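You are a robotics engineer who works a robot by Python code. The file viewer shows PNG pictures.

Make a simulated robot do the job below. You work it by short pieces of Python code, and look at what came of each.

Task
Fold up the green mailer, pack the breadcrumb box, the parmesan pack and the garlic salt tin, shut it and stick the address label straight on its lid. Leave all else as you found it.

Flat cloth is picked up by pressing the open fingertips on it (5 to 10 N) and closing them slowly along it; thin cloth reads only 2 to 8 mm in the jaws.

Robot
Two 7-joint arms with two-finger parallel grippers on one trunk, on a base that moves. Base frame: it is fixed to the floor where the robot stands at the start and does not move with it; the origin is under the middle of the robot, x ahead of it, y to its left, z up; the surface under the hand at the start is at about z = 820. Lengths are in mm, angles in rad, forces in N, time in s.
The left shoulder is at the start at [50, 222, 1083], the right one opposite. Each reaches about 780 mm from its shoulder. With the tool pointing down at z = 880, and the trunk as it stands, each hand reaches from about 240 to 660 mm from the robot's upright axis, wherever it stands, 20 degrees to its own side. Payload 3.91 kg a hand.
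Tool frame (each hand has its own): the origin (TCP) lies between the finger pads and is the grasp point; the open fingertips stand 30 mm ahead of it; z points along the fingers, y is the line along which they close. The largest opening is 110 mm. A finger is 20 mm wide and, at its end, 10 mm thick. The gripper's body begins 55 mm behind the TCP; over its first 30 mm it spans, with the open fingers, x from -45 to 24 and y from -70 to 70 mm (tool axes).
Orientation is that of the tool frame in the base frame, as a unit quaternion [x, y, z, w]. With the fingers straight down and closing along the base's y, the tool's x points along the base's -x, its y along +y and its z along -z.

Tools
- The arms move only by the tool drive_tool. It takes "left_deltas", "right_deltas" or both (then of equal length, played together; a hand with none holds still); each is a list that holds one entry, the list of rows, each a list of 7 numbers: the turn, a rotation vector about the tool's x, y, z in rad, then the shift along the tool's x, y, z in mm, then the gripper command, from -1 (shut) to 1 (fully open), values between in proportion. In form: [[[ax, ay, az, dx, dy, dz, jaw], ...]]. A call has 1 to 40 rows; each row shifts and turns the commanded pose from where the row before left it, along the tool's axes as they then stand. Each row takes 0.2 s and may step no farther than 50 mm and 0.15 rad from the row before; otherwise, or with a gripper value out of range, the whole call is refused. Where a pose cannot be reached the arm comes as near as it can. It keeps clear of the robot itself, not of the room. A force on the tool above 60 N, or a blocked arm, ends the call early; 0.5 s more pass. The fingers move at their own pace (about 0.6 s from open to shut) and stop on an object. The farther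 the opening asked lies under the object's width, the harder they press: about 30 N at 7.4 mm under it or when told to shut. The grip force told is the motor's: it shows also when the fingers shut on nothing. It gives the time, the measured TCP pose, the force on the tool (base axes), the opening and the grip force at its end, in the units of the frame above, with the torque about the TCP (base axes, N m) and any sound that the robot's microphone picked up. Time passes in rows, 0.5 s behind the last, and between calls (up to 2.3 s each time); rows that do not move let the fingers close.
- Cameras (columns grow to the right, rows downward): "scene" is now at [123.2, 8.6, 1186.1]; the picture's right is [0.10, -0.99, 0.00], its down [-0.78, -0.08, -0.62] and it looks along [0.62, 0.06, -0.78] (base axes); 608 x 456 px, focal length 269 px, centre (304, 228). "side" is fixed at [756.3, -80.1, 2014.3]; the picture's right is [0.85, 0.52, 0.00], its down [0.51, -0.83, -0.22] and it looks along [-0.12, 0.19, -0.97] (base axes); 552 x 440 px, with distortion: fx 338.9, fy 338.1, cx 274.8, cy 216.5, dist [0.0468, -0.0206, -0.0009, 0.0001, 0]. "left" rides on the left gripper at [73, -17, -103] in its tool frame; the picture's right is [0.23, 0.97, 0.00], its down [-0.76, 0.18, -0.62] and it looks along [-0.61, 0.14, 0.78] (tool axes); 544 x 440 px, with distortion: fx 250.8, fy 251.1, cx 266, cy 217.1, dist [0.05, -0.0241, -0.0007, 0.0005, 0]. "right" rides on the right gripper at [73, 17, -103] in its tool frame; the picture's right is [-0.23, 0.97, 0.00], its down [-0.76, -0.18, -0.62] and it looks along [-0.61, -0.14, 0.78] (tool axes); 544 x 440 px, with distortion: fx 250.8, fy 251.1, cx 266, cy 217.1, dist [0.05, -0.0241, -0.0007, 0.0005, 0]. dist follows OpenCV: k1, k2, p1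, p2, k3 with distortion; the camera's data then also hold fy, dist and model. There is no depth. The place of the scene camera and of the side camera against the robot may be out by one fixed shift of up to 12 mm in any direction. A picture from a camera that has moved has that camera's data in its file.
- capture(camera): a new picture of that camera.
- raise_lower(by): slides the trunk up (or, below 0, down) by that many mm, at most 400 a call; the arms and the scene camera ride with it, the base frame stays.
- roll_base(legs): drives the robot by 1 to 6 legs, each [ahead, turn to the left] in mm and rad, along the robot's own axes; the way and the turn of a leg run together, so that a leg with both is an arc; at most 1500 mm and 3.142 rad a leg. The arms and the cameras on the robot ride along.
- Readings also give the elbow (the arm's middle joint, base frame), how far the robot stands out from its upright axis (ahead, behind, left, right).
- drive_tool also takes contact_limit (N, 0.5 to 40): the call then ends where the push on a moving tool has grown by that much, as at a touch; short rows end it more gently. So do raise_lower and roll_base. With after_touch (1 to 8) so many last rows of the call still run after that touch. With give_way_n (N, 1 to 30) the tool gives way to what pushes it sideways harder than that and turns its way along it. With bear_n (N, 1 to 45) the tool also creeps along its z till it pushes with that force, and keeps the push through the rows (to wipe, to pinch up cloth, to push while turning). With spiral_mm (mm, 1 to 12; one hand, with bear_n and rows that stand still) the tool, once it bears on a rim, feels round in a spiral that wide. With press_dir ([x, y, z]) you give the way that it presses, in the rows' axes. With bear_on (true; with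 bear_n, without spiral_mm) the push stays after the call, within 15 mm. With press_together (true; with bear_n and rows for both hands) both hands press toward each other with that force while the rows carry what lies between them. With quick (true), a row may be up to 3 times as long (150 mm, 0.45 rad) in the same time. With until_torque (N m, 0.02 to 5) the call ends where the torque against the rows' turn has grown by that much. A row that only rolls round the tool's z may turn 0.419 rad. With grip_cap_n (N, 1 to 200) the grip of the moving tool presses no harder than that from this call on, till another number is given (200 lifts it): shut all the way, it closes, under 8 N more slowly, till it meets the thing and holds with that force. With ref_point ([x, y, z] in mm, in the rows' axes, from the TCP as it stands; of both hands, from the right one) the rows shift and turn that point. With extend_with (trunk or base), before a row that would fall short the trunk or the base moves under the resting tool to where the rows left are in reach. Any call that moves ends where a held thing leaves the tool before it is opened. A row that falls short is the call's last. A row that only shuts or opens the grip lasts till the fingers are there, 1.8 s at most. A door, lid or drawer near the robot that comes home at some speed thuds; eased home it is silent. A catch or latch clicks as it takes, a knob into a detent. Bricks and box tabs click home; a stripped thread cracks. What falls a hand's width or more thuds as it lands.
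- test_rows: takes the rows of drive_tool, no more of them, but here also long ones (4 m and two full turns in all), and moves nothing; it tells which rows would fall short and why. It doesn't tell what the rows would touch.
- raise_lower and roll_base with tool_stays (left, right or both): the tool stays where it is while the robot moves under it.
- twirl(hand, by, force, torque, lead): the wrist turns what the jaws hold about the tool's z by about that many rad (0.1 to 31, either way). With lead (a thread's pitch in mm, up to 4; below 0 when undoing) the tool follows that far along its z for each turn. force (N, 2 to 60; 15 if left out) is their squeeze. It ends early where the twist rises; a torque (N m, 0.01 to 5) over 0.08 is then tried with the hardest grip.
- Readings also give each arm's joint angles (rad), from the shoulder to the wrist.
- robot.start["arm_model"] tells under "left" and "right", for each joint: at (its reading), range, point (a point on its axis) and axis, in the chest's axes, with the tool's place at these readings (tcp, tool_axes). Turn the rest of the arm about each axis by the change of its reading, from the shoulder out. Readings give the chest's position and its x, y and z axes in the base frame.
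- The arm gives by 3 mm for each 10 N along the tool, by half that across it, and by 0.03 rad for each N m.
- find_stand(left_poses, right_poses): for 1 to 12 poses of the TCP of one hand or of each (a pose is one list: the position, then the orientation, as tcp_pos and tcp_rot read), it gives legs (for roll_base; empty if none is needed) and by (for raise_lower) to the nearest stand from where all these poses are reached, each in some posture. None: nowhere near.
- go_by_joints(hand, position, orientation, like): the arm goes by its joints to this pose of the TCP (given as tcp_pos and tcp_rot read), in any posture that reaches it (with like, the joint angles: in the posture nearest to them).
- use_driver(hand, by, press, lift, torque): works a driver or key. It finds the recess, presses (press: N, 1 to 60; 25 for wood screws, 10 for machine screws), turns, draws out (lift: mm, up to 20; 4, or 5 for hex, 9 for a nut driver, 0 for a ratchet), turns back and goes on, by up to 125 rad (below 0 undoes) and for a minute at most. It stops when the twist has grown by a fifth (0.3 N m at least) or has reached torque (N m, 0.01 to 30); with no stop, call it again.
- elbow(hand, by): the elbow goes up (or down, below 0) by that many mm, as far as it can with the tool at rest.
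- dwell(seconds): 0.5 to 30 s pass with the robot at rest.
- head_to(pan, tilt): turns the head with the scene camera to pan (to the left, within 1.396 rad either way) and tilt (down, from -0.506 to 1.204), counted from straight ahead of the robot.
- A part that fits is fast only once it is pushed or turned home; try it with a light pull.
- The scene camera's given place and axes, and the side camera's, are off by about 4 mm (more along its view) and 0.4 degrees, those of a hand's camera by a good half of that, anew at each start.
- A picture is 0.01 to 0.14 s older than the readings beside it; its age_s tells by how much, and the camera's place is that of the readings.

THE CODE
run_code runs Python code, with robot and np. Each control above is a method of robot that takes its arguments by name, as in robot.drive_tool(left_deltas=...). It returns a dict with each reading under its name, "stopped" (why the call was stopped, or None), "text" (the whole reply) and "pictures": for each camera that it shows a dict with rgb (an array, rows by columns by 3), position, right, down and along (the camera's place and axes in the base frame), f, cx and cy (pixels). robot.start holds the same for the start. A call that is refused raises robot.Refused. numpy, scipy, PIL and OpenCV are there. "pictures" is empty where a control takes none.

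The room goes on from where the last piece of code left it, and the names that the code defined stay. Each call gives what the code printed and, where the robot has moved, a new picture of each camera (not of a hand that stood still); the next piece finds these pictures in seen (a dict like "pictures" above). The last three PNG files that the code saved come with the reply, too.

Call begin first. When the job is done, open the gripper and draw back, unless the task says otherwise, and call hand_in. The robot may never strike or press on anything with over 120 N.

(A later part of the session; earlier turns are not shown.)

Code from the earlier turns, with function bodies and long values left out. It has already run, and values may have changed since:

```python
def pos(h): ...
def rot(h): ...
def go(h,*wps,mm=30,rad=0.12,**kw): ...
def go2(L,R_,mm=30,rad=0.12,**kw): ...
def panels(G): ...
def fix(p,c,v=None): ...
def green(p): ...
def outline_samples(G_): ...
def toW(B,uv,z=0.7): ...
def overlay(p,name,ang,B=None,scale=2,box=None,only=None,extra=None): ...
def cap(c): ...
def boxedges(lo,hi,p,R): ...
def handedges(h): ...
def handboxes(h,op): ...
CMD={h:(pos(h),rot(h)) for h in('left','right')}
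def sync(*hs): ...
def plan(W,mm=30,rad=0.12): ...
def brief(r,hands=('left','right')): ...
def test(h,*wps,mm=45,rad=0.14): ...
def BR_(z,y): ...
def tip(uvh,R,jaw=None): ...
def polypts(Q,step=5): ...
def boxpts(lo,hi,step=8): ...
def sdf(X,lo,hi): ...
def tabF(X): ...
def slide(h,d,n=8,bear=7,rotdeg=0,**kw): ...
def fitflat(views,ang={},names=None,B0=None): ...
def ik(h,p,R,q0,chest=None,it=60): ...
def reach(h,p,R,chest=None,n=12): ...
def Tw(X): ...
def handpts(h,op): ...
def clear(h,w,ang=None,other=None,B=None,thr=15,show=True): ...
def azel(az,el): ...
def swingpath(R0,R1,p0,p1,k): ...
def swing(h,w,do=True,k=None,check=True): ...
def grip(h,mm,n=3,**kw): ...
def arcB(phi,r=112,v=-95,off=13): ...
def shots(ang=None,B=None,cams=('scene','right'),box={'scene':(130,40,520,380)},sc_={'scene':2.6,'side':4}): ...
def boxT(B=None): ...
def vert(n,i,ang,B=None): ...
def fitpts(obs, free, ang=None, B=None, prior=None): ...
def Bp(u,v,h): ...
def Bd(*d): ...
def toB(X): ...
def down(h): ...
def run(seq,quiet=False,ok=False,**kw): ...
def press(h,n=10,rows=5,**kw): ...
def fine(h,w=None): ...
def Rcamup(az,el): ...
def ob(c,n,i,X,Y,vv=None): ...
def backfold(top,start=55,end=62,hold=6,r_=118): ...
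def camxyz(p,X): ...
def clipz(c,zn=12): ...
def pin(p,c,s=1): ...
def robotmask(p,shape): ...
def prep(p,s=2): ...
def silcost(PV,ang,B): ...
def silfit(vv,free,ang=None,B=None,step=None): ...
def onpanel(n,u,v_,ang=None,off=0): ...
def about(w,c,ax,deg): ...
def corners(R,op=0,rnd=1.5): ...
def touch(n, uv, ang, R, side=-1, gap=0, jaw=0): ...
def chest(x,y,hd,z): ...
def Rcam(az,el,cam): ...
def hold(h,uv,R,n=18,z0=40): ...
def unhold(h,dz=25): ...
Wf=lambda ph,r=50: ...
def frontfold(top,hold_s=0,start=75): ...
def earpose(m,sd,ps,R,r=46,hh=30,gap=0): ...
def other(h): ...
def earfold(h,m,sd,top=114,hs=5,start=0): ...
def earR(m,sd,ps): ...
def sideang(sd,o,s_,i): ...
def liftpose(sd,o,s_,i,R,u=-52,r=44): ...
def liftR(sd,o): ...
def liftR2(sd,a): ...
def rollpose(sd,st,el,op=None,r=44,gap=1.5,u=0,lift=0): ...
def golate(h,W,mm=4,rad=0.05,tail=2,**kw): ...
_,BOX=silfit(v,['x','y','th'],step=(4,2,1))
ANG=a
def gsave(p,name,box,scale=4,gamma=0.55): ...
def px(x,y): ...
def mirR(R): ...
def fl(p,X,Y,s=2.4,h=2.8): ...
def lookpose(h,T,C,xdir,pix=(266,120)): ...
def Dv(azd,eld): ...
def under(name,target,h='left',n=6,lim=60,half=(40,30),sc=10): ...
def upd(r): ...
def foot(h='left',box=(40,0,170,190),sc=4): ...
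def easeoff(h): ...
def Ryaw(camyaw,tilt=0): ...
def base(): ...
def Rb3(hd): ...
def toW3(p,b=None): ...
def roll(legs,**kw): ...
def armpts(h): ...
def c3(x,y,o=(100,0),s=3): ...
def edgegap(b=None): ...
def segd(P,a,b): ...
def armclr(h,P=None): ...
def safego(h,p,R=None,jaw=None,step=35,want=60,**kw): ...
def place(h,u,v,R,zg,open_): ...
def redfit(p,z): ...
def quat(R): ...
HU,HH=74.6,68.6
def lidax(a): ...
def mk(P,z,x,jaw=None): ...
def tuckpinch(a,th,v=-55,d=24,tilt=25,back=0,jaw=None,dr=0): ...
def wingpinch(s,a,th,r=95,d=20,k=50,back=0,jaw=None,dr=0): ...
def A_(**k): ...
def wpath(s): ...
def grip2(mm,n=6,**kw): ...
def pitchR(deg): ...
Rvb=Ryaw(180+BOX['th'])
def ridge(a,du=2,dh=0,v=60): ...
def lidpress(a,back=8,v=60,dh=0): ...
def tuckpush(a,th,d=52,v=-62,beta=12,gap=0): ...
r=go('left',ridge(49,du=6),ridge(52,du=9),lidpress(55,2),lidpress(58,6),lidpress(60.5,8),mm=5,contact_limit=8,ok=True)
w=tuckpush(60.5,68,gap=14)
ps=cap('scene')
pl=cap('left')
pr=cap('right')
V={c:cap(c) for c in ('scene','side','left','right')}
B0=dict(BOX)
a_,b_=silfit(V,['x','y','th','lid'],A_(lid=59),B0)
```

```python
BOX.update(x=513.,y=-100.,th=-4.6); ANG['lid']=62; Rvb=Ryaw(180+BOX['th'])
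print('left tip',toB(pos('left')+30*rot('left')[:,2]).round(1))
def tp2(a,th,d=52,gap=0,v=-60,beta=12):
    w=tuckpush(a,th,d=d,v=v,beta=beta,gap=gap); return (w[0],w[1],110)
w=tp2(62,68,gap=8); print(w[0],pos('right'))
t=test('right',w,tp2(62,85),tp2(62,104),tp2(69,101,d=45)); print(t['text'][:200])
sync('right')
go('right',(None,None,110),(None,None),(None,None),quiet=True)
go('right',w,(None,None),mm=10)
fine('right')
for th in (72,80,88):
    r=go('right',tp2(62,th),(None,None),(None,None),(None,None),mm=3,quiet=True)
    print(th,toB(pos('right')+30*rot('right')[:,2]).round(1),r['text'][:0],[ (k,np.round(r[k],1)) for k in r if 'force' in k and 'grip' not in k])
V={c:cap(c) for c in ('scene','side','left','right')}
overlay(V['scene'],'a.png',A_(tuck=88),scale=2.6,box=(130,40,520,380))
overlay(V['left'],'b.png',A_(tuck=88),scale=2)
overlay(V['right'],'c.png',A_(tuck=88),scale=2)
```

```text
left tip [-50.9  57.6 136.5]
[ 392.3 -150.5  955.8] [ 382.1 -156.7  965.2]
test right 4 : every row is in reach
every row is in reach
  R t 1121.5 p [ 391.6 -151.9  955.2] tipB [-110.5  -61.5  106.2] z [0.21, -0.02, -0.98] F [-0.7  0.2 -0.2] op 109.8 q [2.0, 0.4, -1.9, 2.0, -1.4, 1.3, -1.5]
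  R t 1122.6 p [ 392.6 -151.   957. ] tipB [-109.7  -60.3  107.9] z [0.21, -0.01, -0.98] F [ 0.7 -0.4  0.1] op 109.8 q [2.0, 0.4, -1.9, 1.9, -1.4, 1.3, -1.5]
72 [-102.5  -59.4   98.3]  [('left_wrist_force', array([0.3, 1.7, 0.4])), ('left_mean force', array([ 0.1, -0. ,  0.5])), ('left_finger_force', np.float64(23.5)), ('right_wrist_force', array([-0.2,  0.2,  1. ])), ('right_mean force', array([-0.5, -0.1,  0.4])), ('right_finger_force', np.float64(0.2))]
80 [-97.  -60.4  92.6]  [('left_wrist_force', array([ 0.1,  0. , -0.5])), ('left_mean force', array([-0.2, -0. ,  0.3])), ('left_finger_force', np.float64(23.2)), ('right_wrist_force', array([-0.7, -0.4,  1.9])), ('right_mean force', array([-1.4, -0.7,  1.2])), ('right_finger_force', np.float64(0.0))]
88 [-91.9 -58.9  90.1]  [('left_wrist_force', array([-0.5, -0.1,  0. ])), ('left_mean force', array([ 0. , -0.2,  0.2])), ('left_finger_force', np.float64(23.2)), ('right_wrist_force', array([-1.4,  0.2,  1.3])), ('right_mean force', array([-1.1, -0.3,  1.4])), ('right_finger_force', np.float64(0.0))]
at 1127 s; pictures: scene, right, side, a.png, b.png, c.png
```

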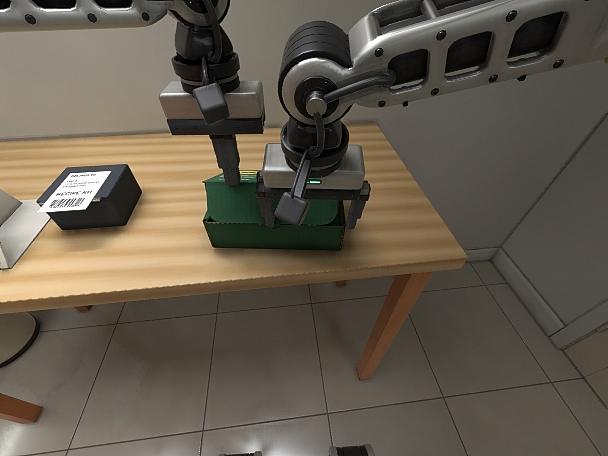

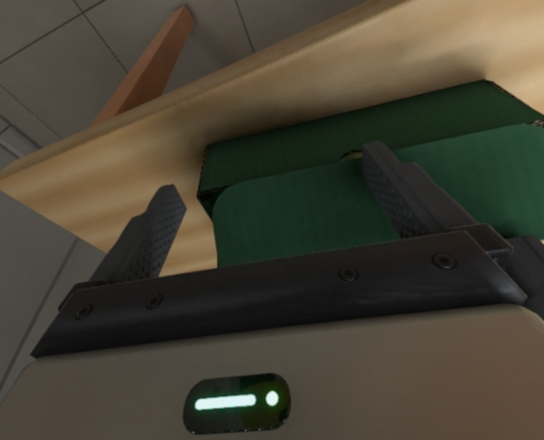

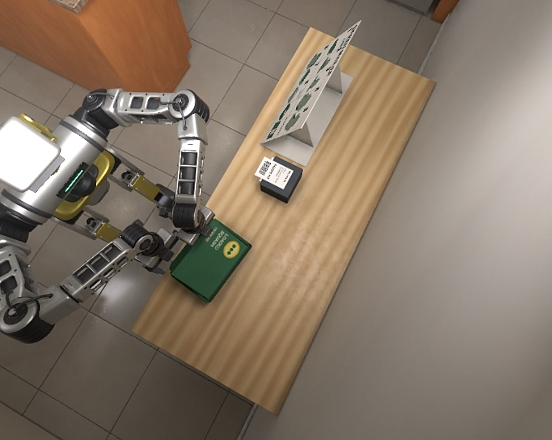

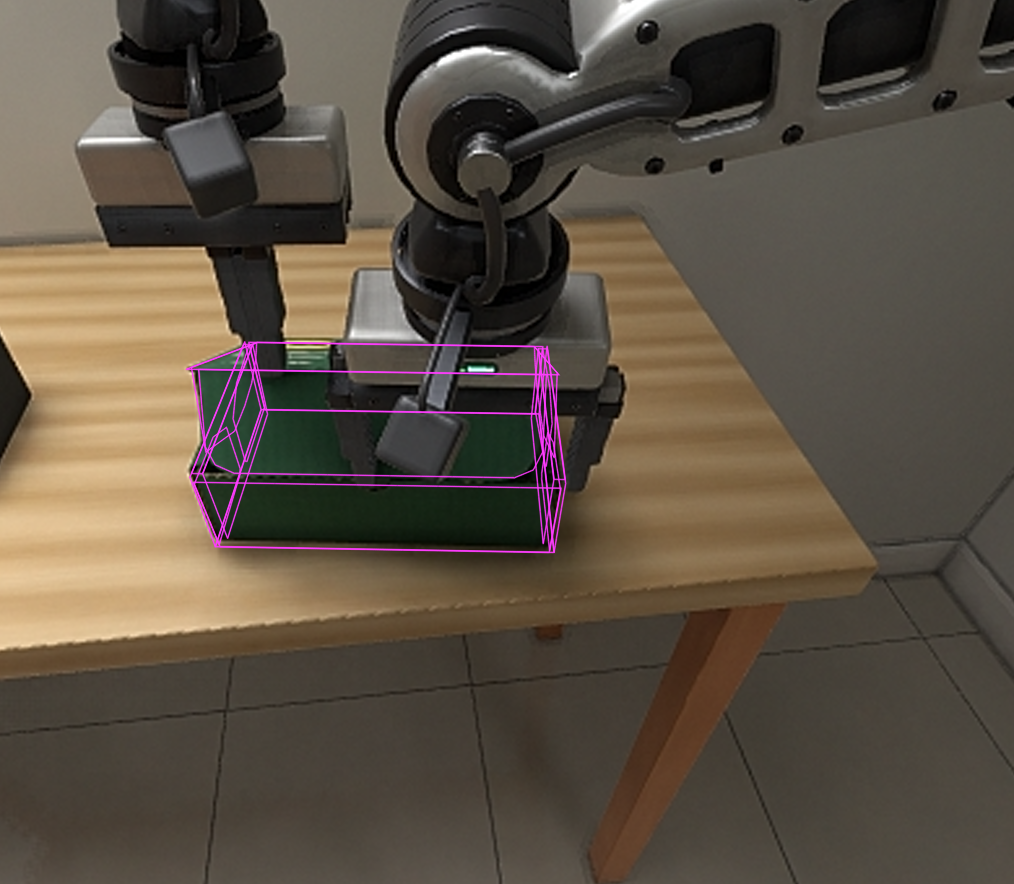

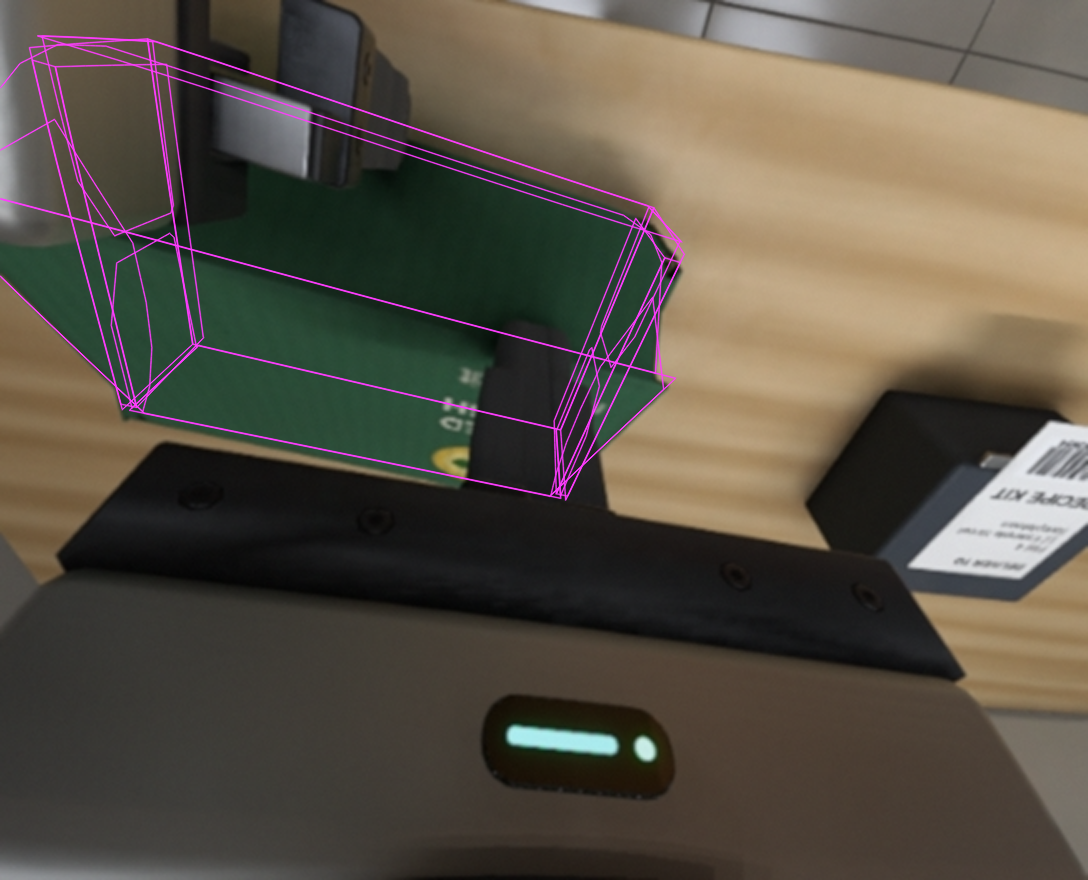

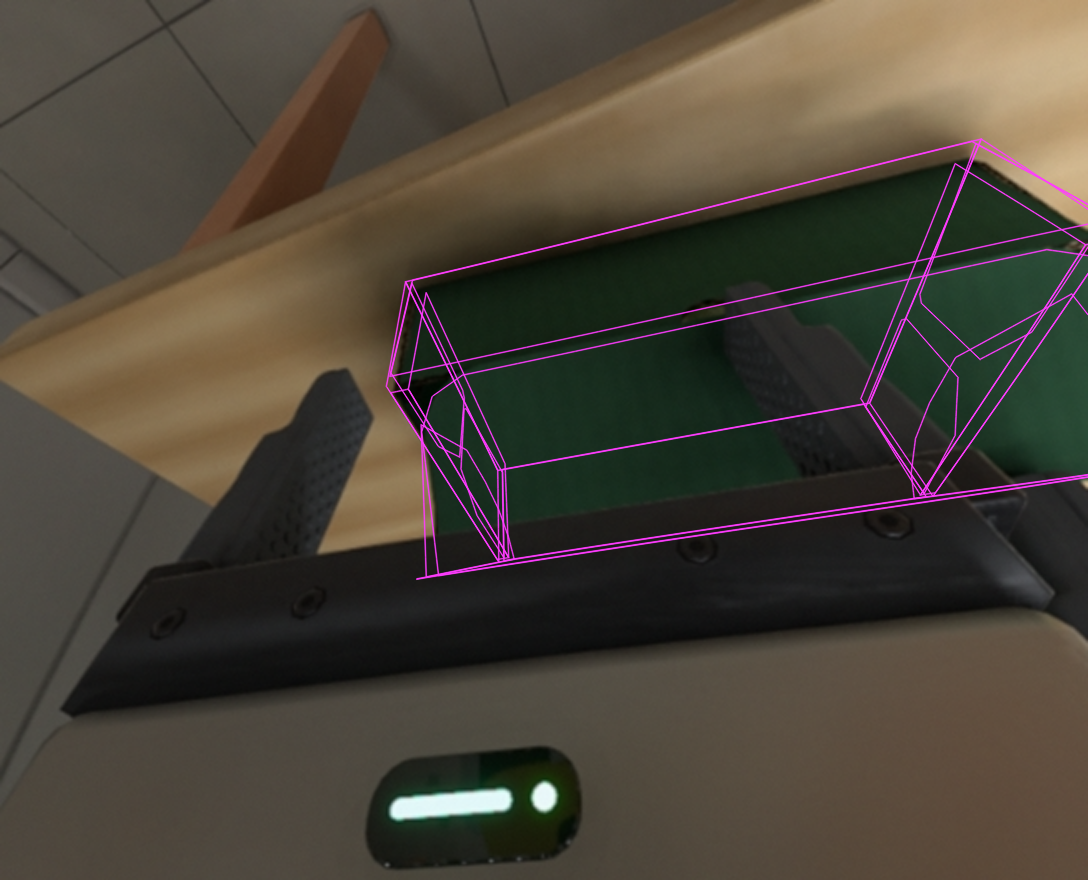

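```python
a_,b_=silfit(V,['x','y','th','lid','tuck'],A_(lid=63,tuck=82),dict(BOX,x=518.),step=(4,2,1,0.5))
overlay(V['scene'],'a.png',a_,b_,scale=4,box=(190,150,370,270))
overlay(V['left'],'b.png',a_,b_,scale=3,box=(150,40,400,270))
overlay(V['right'],'c.png',a_,b_,scale=2.5,box=(150,50,544,290))
```

```text
silfit {'x': 519.0, 'y': -99.2, 'th': -5.7, 'lid': 65.0, 'tuck': 83.0} 11987
at 1127 s; pictures: a.png, b.png, c.png
```

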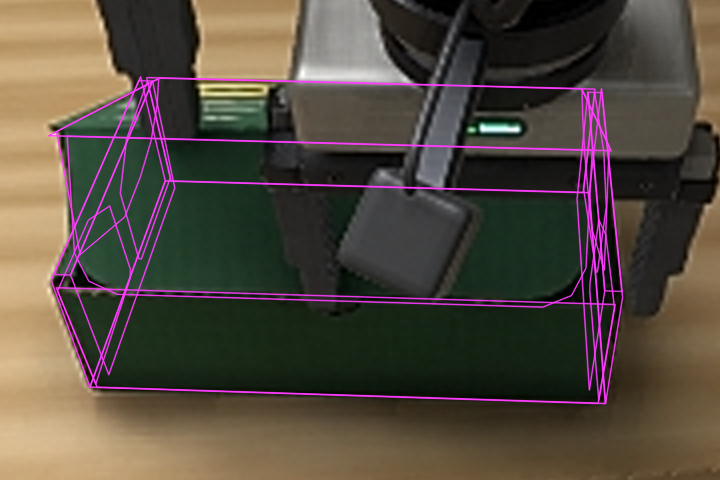

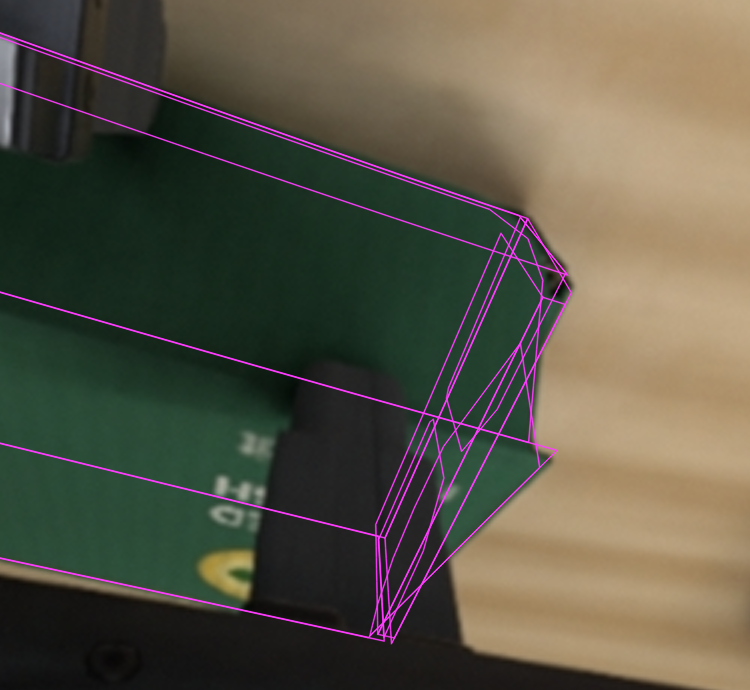

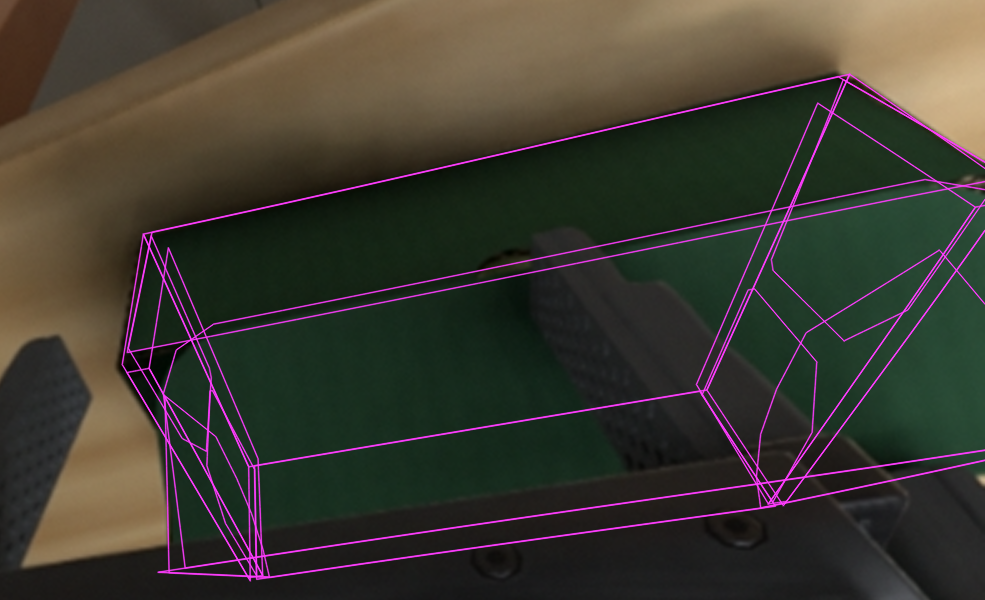

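```python
BOX.update(x=519.,y=-99.5,th=-5.7); ANG['lid']=63; ANG['tuck']=83; Rvb=Ryaw(180+BOX['th'])
def FF(r): return 'FL',np.round(r.get('left_mean force',r['left_wrist_force']),1),'FR',np.round(r.get('right_mean force',r['right_wrist_force']),1)
def tipB(h): return toB(pos(h)+30*rot(h)[:,2]).round(1)
sync('left')
w0=(pos('left')+[0,0,10],rot('left'),0)
w1=lidpress(63,back=101,v=38,dh=45); w2=lidpress(63,back=101,v=38,dh=6)
cur=(pos('right'),rot('right'),110)
for w in (w0,w1,w2): clear('left',w,other=cur,thr=25)
for w in (tp2(63,104),tp2(69,101,d=45)): clear('right',w,other=w2,thr=25)
print(test('left',w0,w1,w2)['text'][:150])
r=go('left',w0,w1,w2,(None,None),mm=15); print(FF(r))
fine('left')
r=go('left',lidpress(63,back=101,v=38,dh=-4),mm=0.7,contact_limit=1.5,ok=True); print(r['stopped'],FF(r))
sync('left'); r=go('left',(None,None),(None,None),(None,None),quiet=True); print(FF(r),tipB('left'),tipB('right'))
print('model',toB(lidpress(63,back=101,v=38)[0]-[0,0,30]))
```

```text
clr l [-57.8  55.4 146.3] body/otherhand:12 tip/tuck:13 tip/lid:13 joint/otherhand:21
   clr l [ 44.   38.  134.6] 
   clr l [44.  38.  95.6] tip/lid:6 cam/otherhand:23
   clr r [-77.9 -60.   81.1] tip/tuck:-5 fin/tuck:1 body/otherhand:7 tip/F:13 tip/or:13 tip/sr:14 tip/wr:14 tip/eFr:15 tip/ir:15 joint/otherhand:18 fin/lid:22 fin/wr:23
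   clr r [-80.1 -60.   73.4] tip/tuck:-5 fin/tuck:-1 tip/F:5 tip/or:6 tip/sr:7 tip/eFr:8 tip/ir:9 body/otherhand:13 tip/wr:15 joint/otherhand:19 fin/wr:24
test left 5 : every row is in reach
every row is in reach
  L t 1129.7 p [565.  -65.4 945.6] tipB [42.3 38.6 95.9] z [-0.0, 0.0, -1.0] F [ 0.3 -0.7  0.1] op 0.1 q [1.8, 0.1, -1.8, 0.8, -1.3, 1.5, -2.5]
('FL', array([ 0.3, -0.7,  0.1]), 'FR', array([-1. , -0.9,  0.6]))
  L t 1131.4 p [567.4 -65.6 945.7] tipB [44.9 38.7 96. ] z [0.0, 0.0, -1.0] F [-0.6  0.   0.3] op 0.1 q [1.8, 0.1, -1.8, 0.8, -1.3, 1.5, -2.5]
STOPPED: stopped in row 11 (left hand): the force on the tool changed by as much as was asked; the commanded pose now lies on the row's line, as far along as the tool got
  L t 1134.2 p [566.3 -66.3 939.3] tipB [43.8 37.9 89.6] z [0.0, 0.0, -1.0] F [1.3 0.4 1.3] op 0.1 q [1.7, 0.1, -1.8, 0.8, -1.3, 1.5, -2.5]
   off target left [-0.2 -0.2  4. ] deg 0.4
stopped in row 11 (left hand): the force on the tool changed by as much as was asked; the commanded pose now lies on the row's line, as far along as the tool got ('FL', array([1.3, 0.4, 1.3]), 'FR', array([-0.5, -0.8,  0.7]))
('FL', array([0.2, 0.3, 0.3]), 'FR', array([-0.7, -0.4,  0.3])) [43.8 37.8 89.6] [-96.9 -61.8  90.2]
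model [44.  38.  89.6]
at 1135 s; pictures: scene, left, side
```

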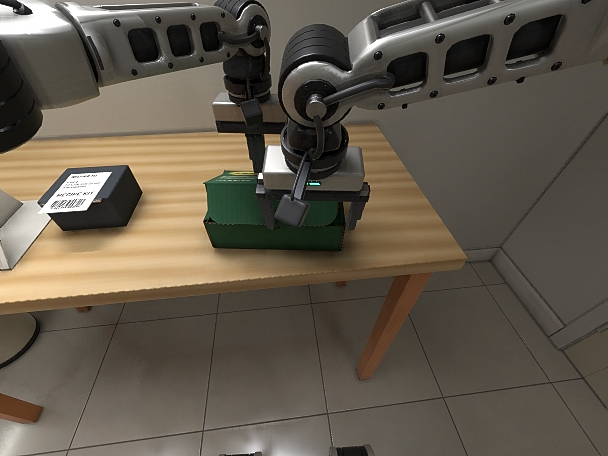

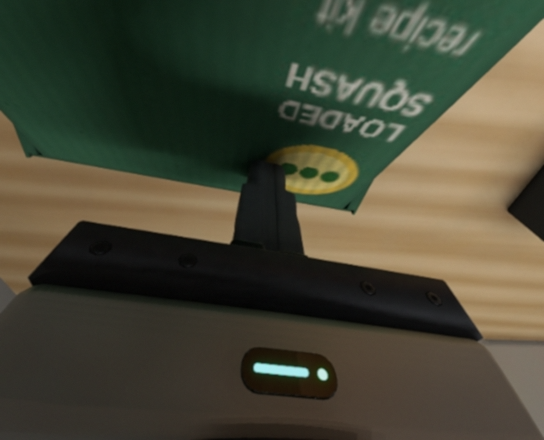

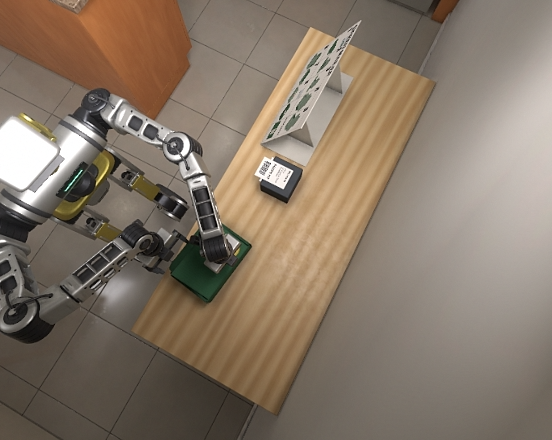

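```python
sync('right','left')
still=[(None,None)]*3
for th,d,be in ((86,51,17),(93,49.5,22),(100,48,22)):
    r=go('right',tp2(63,th,d=d,beta=be),*still,mm=2.5,rad=0.04,quiet=True)
    print(th,tipB('right'),tipB('left'),FF(r))
V={c:cap(c) for c in ('scene','side','left','right')}
a_,b_=silfit(V,['x','y','th','lid'],A_(lid=63,tuck=98),step=(4,2,1,0.5))
overlay(V['scene'],'a.png',a_,b_,scale=5,box=(190,150,370,270))
gsave(V['scene'],'b.png',(190,150,370,270),5,0.5)
gsave(V['right'],'c.png',(150,50,544,290),2.5,0.5)
```

```text
86 [-92.2 -60.3  86.6] [44.1 37.9 90.1] ('FL', array([1. , 0.6, 1.1]), 'FR', array([-1.8, -1.2,  0.4]))
93 [-85.6 -60.6  84.2] [43.9 37.6 89.7] ('FL', array([2.1, 0.8, 1.8]), 'FR', array([-3. , -1.1,  0.1]))
100 [-81.2 -60.5  84.2] [43.9 37.6 89.7] ('FL', array([2.4, 0.1, 1.7]), 'FR', array([-2.9,  0.3,  1. ]))
silfit {'x': 520.4, 'y': -98.7, 'th': -5.7, 'lid': 65.0} 17361
at 1139 s; pictures: scene, right, side, a.png, b.png, c.png
```

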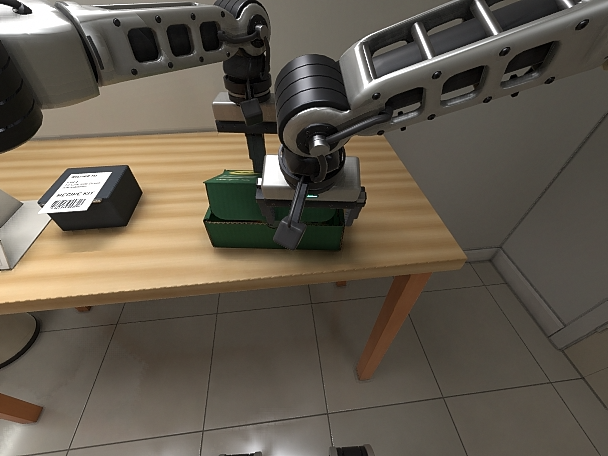

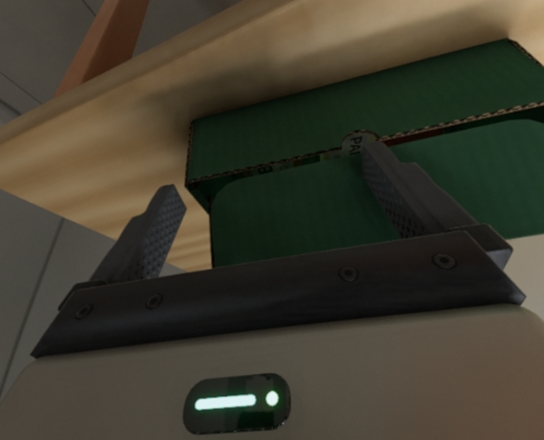

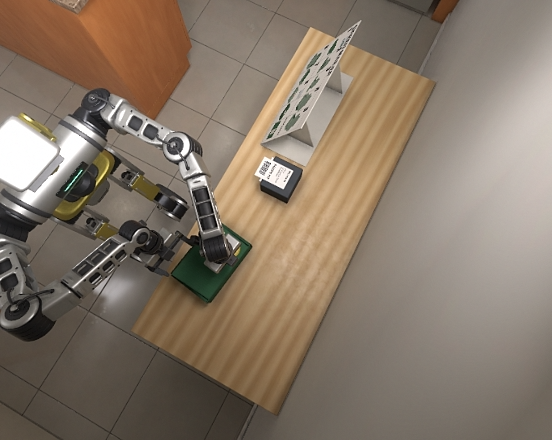

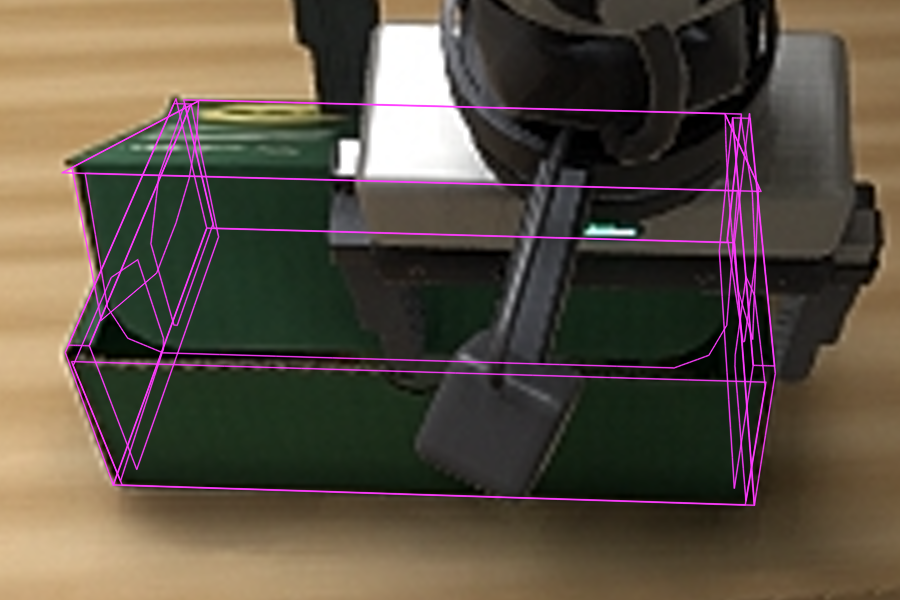

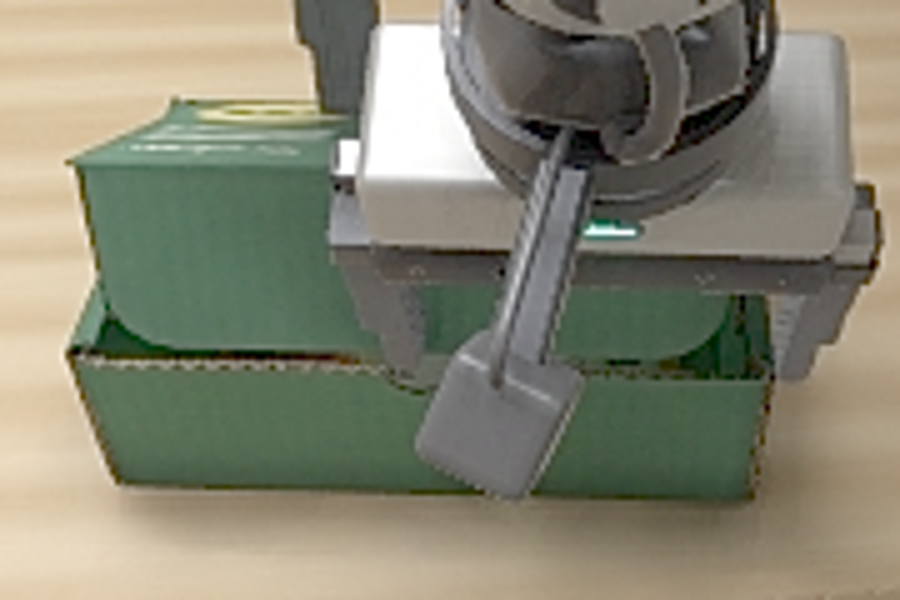

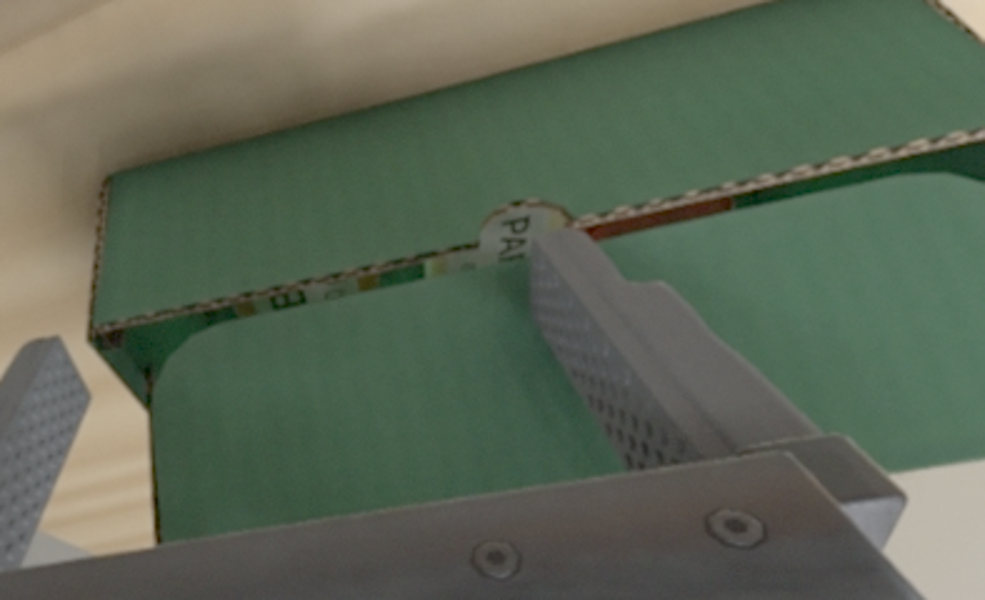

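```python
BOX.update(x=520.2,y=-99.,th=-5.7)
def tpc(u,h,beta=22,v=-60):
    b=np.radians(beta); z=np.array([np.sin(b),0,-np.cos(b)]); x=np.array([-np.cos(b),0,-np.sin(b)])
    return mk(np.array([u,v,h])+10*x,z,x,110)
r=go('right',tpc(-68.5,87),*still,mm=2,quiet=True); print(tipB('right'),tipB('left'),FF(r))
p=cap('right'); gsave(p,'a.png',(150,50,544,290),2.5,0.5)
L0=CMD['left'][0].copy()
for k in (1,2,3):
    r=go2([(L0-[0,0,2.3*k],None)]+still,[tpc(-68.5-0.3*k,87-2.3*k)]+still,mm=1.5,quiet=True); print(k,tipB('right'),tipB('left'),FF(r))
V={c:cap(c) for c in ('scene','side','left','right')}
a_,b_=silfit(V,['x','y','th','lid'],A_(lid=67,tuck=101),step=(4,2,1,0.5))
gsave(V['scene'],'b.png',(190,150,370,270),5,0.5)
gsave(V['right'],'c.png',(150,50,544,290),2.5,0.5)
```

```text
[-78.4 -59.   83.6] [42.8 36.9 89.7] ('FL', array([2.1, 0.4, 1.5]), 'FR', array([-3. ,  0.2,  0.9]))
   off target left [-0.7  1.   2.5] deg 0.1
1 [-77.8 -60.4  82. ] [41.9 38.1 89.8] ('FL', array([0.4, 0.3, 3.9]), 'FR', array([-2.6,  0.1,  0.7]))
   off target left [0.5 0.3 2.7] deg 0.1
2 [-79.2 -60.1  78.9] [43.2 37.5 87.7] ('FL', array([-0.7,  0.4,  4.8]), 'FR', array([-2.4,  0.1,  0.5]))
   off target left [1.  1.  3.6] deg 0.2
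3 [-78.6 -59.   76.4] [43.6 38.2 86.3] ('FL', array([0.6, 0.5, 4.8]), 'FR', array([-2.2, -0.2,  0.5]))
silfit {'x': 522.6, 'y': -100.6, 'th': -5.0, 'lid': 71.0} 16210
at 1143 s; pictures: scene, right, left, side, a.png, b.png, c.png
```

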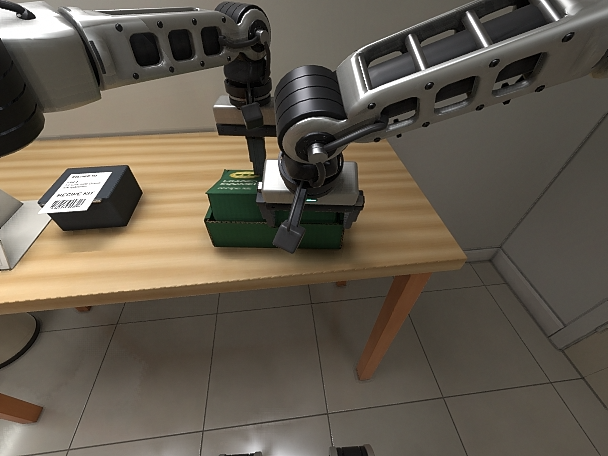

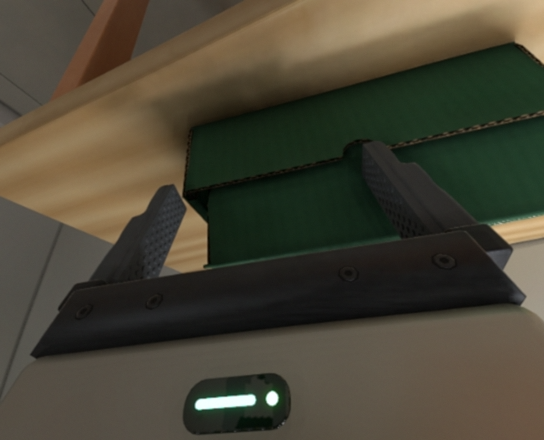

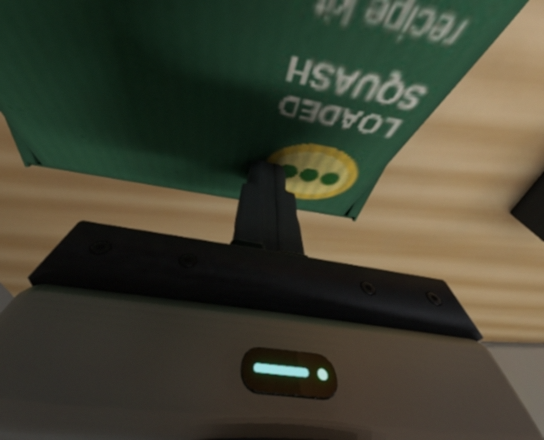

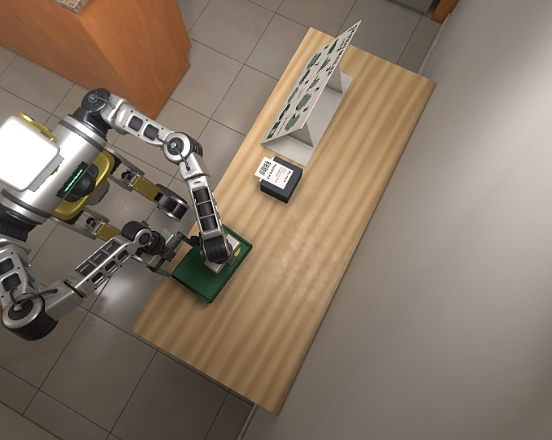

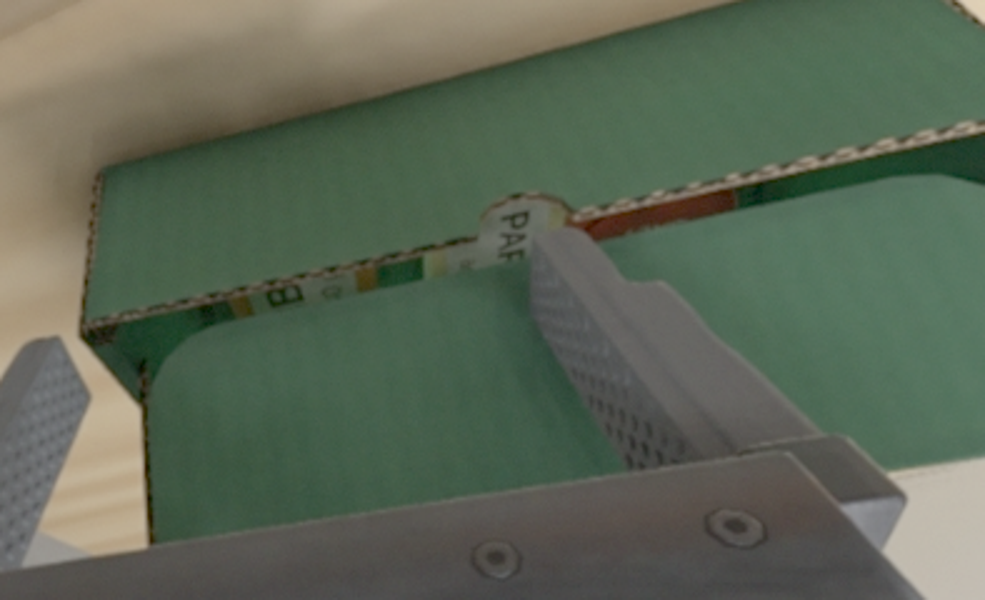

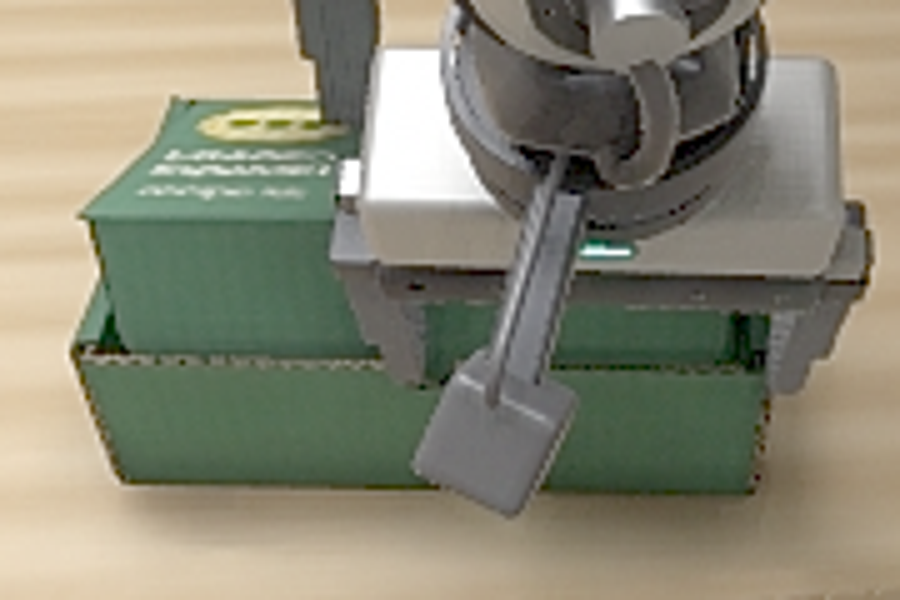

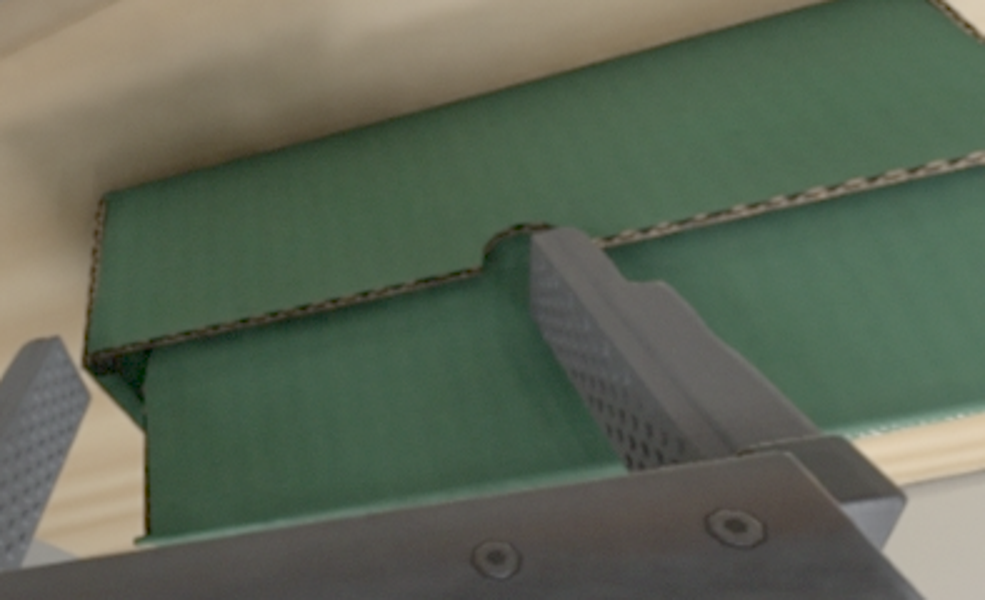

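```python
BOX.update(x=521.5,y=-99.8,th=-5.4); ANG['lid']=70; ANG['tuck']=96; Rvb=Ryaw(180+BOX['th'])
r=go('right',tpc(-80,83),tpc(-95,95),*still,mm=5,quiet=True); print(tipB('right'),tipB('left'),FF(r))
cur=(pos('left'),rot('left'),0)
w1=tpc(-100,140,beta=10,v=-66); w1=(w1[0],w1[1],0); w2=tip((-52,-66,135),Rvb,0); w3=tip((-52,-66,70),Rvb,0)
for w in (w1,w2,w3): clear('right',w,other=cur,thr=25)
print(test('right',w1,w2,w3)['text'][:100])
r=go('right',tpc(-100,115,v=-63),w1,(None,None),w2,(None,None),mm=15); print(FF(r))
V={c:cap(c) for c in ('scene','side','left','right')}
a_,b_=silfit(V,['x','y','th','lid'],step=(4,2,1,0.5))
overlay(V['scene'],'a.png',a_,b_,scale=5,box=(190,150,370,270))
overlay(V['right'],'c.png',a_,b_,scale=2)
```

```text
[-102.6  -59.9   92.4] [42.4 38.7 86.3] ('FL', array([0.5, 1. , 4.7]), 'FR', array([0.1, 0.4, 0.2]))
   clr r [-109.8  -66.   138.3] 
   clr r [-52. -66. 135.] body/otherhand:6 joint/otherhand:8 tip/tuck:18 tip/lid:18 wrist/otherhand:21
   clr r [-52. -66.  70.] fin/lid:-7 fin/tuck:1 tip/tuck:6 joint/otherhand:8 tip/lid:13 body/otherhand:16 tip/F:17
test right 6 : every row is in reach
every row is in reach
  R t 1147.6 p [ 463.7 -160.6  985.8] tipB [-51.9 -66.  136.1] z [-0.0, -0.0, -1.0] F [-0.6  0.3  0.2] op 0.1 q [1.9, 0.3, -1.8, 1.5, -1.2, 1.5, -2.0]
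('FL', array([0.7, 0.9, 4.6]), 'FR', array([-0.6,  0.3,  0.2]))
silfit {'x': 522.3, 'y': -101.8, 'th': -4.6, 'lid': 70.0} 19719
at 1148 s; pictures: scene, right, side, a.png, c.png
```

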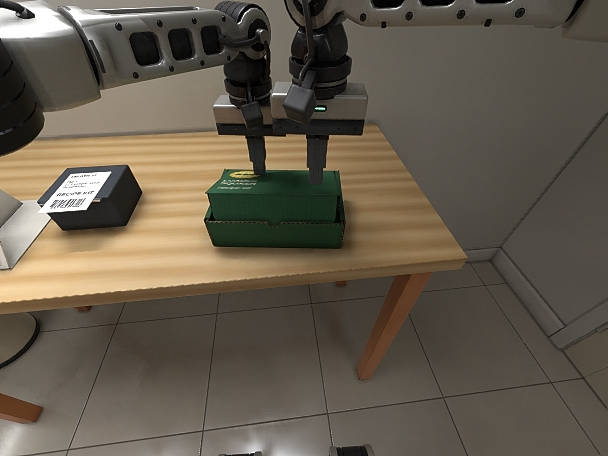

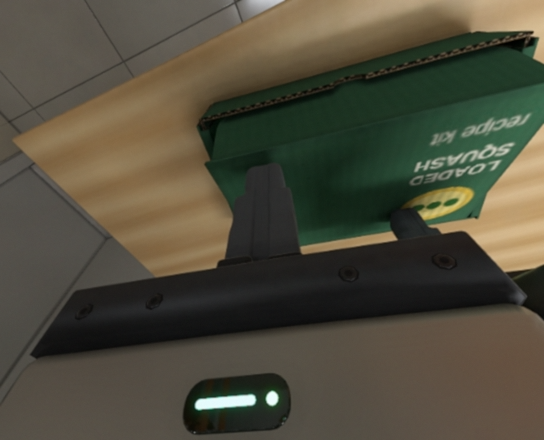

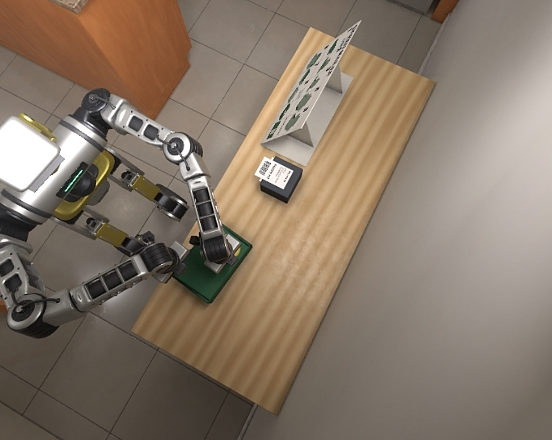

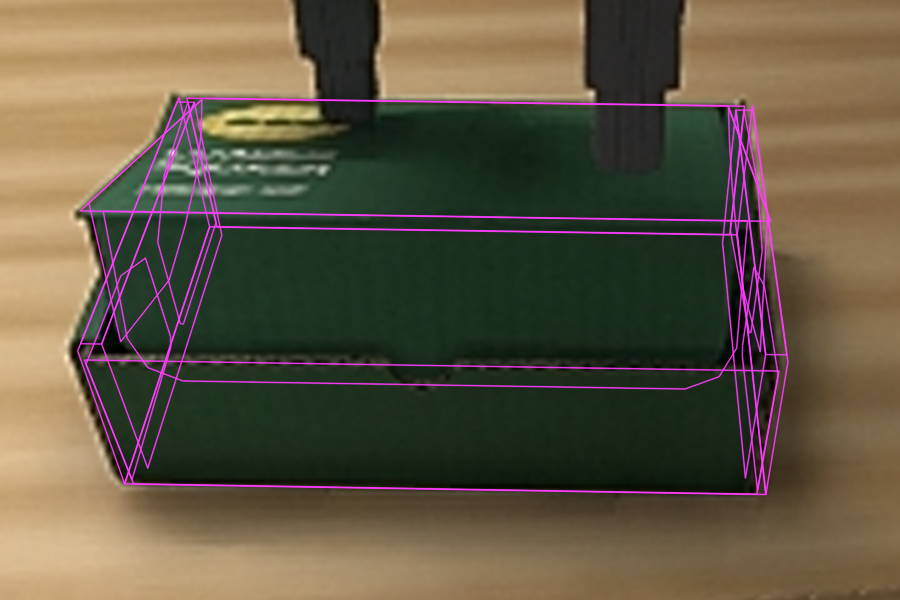

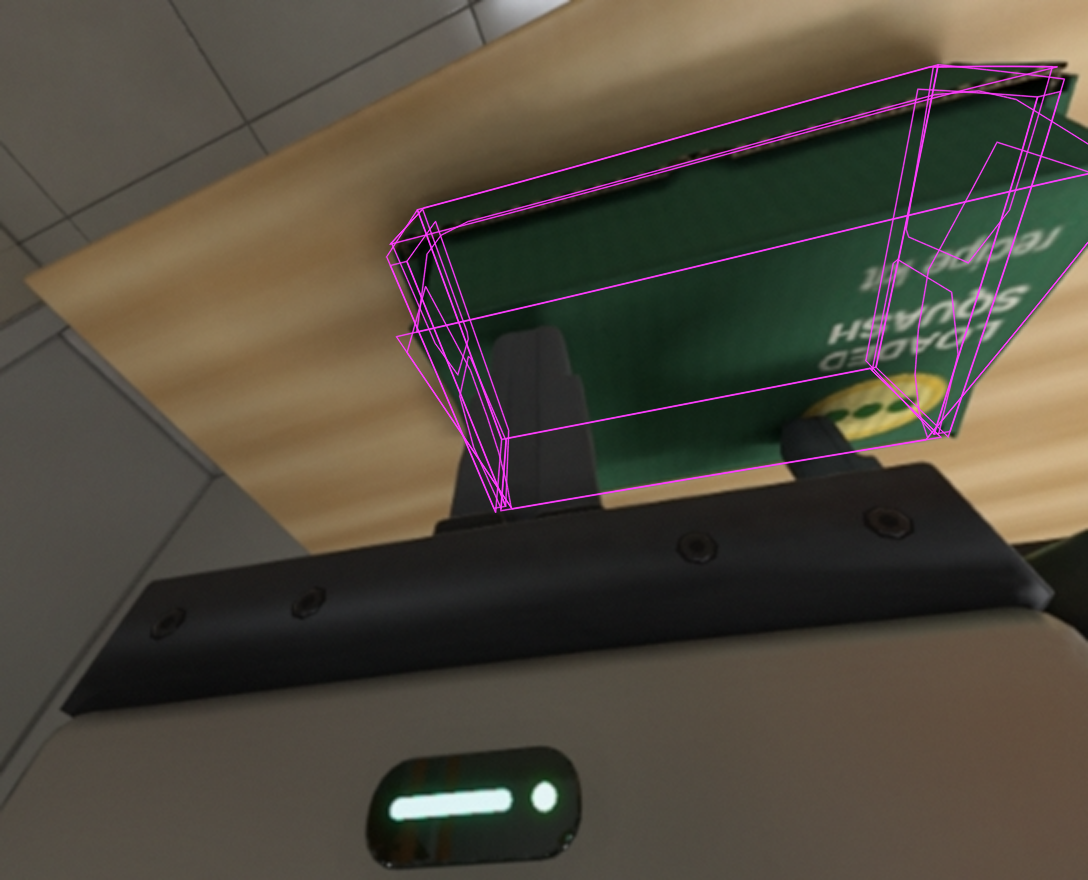

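```python
BOX.update(x=522.,y=-99.8,th=-5.1); Rvb=Ryaw(180+BOX['th'])
r=go('right',tip((-46,-68,122),Rvb,0),tip((-48,-68,104),Rvb,0),*still,mm=4,quiet=True); print(tipB('right'),tipB('left'),FF(r))
sync('left')
r=go('left',tip((44,50,100),Rvb,0),tip((20,75,120),Rvb,0),(None,None),mm=12,quiet=True); print(tipB('right'),tipB('left'),FF(r))
for u,h in ((-51,92),(-53,82),(-54,75)):
    r=go('right',tip((u,-66,h),Rvb,0),*still,mm=3,quiet=True); print(tipB('right'),FF(r))
    if r['right_mean force'][2]>9: break
V={c:cap(c) for c in ('scene','right')}
gsave(V['scene'],'a.png',(190,150,370,270),5,0.5)
```

```text
[-48.1 -66.8 104.5] [41.  38.6 83.3] ('FL', array([-0.1,  0.1, -0.2]), 'FR', array([-0.9, -0.1,  2.6]))
[-48.  -66.8 104.2] [ 20.1  74.  120.3] ('FL', array([ 0.1,  0.5, -0.1]), 'FR', array([-0.8,  0.1,  3.2]))
[-51.4 -66.9  92.1] ('FL', array([-0.1,  0.3,  0.1]), 'FR', array([ 0.8, -1.1,  1.3]))
[-52.1 -66.8  80.9] ('FL', array([-0.1,  0.1, -0.2]), 'FR', array([ 1.3, -0.3,  1.7]))
[-53.  -65.4  74.9] ('FL', array([-0.2,  0.3,  0.1]), 'FR', array([0.2, 0.5, 1.1]))
at 1156 s; pictures: scene, right, left, side, a.png
```

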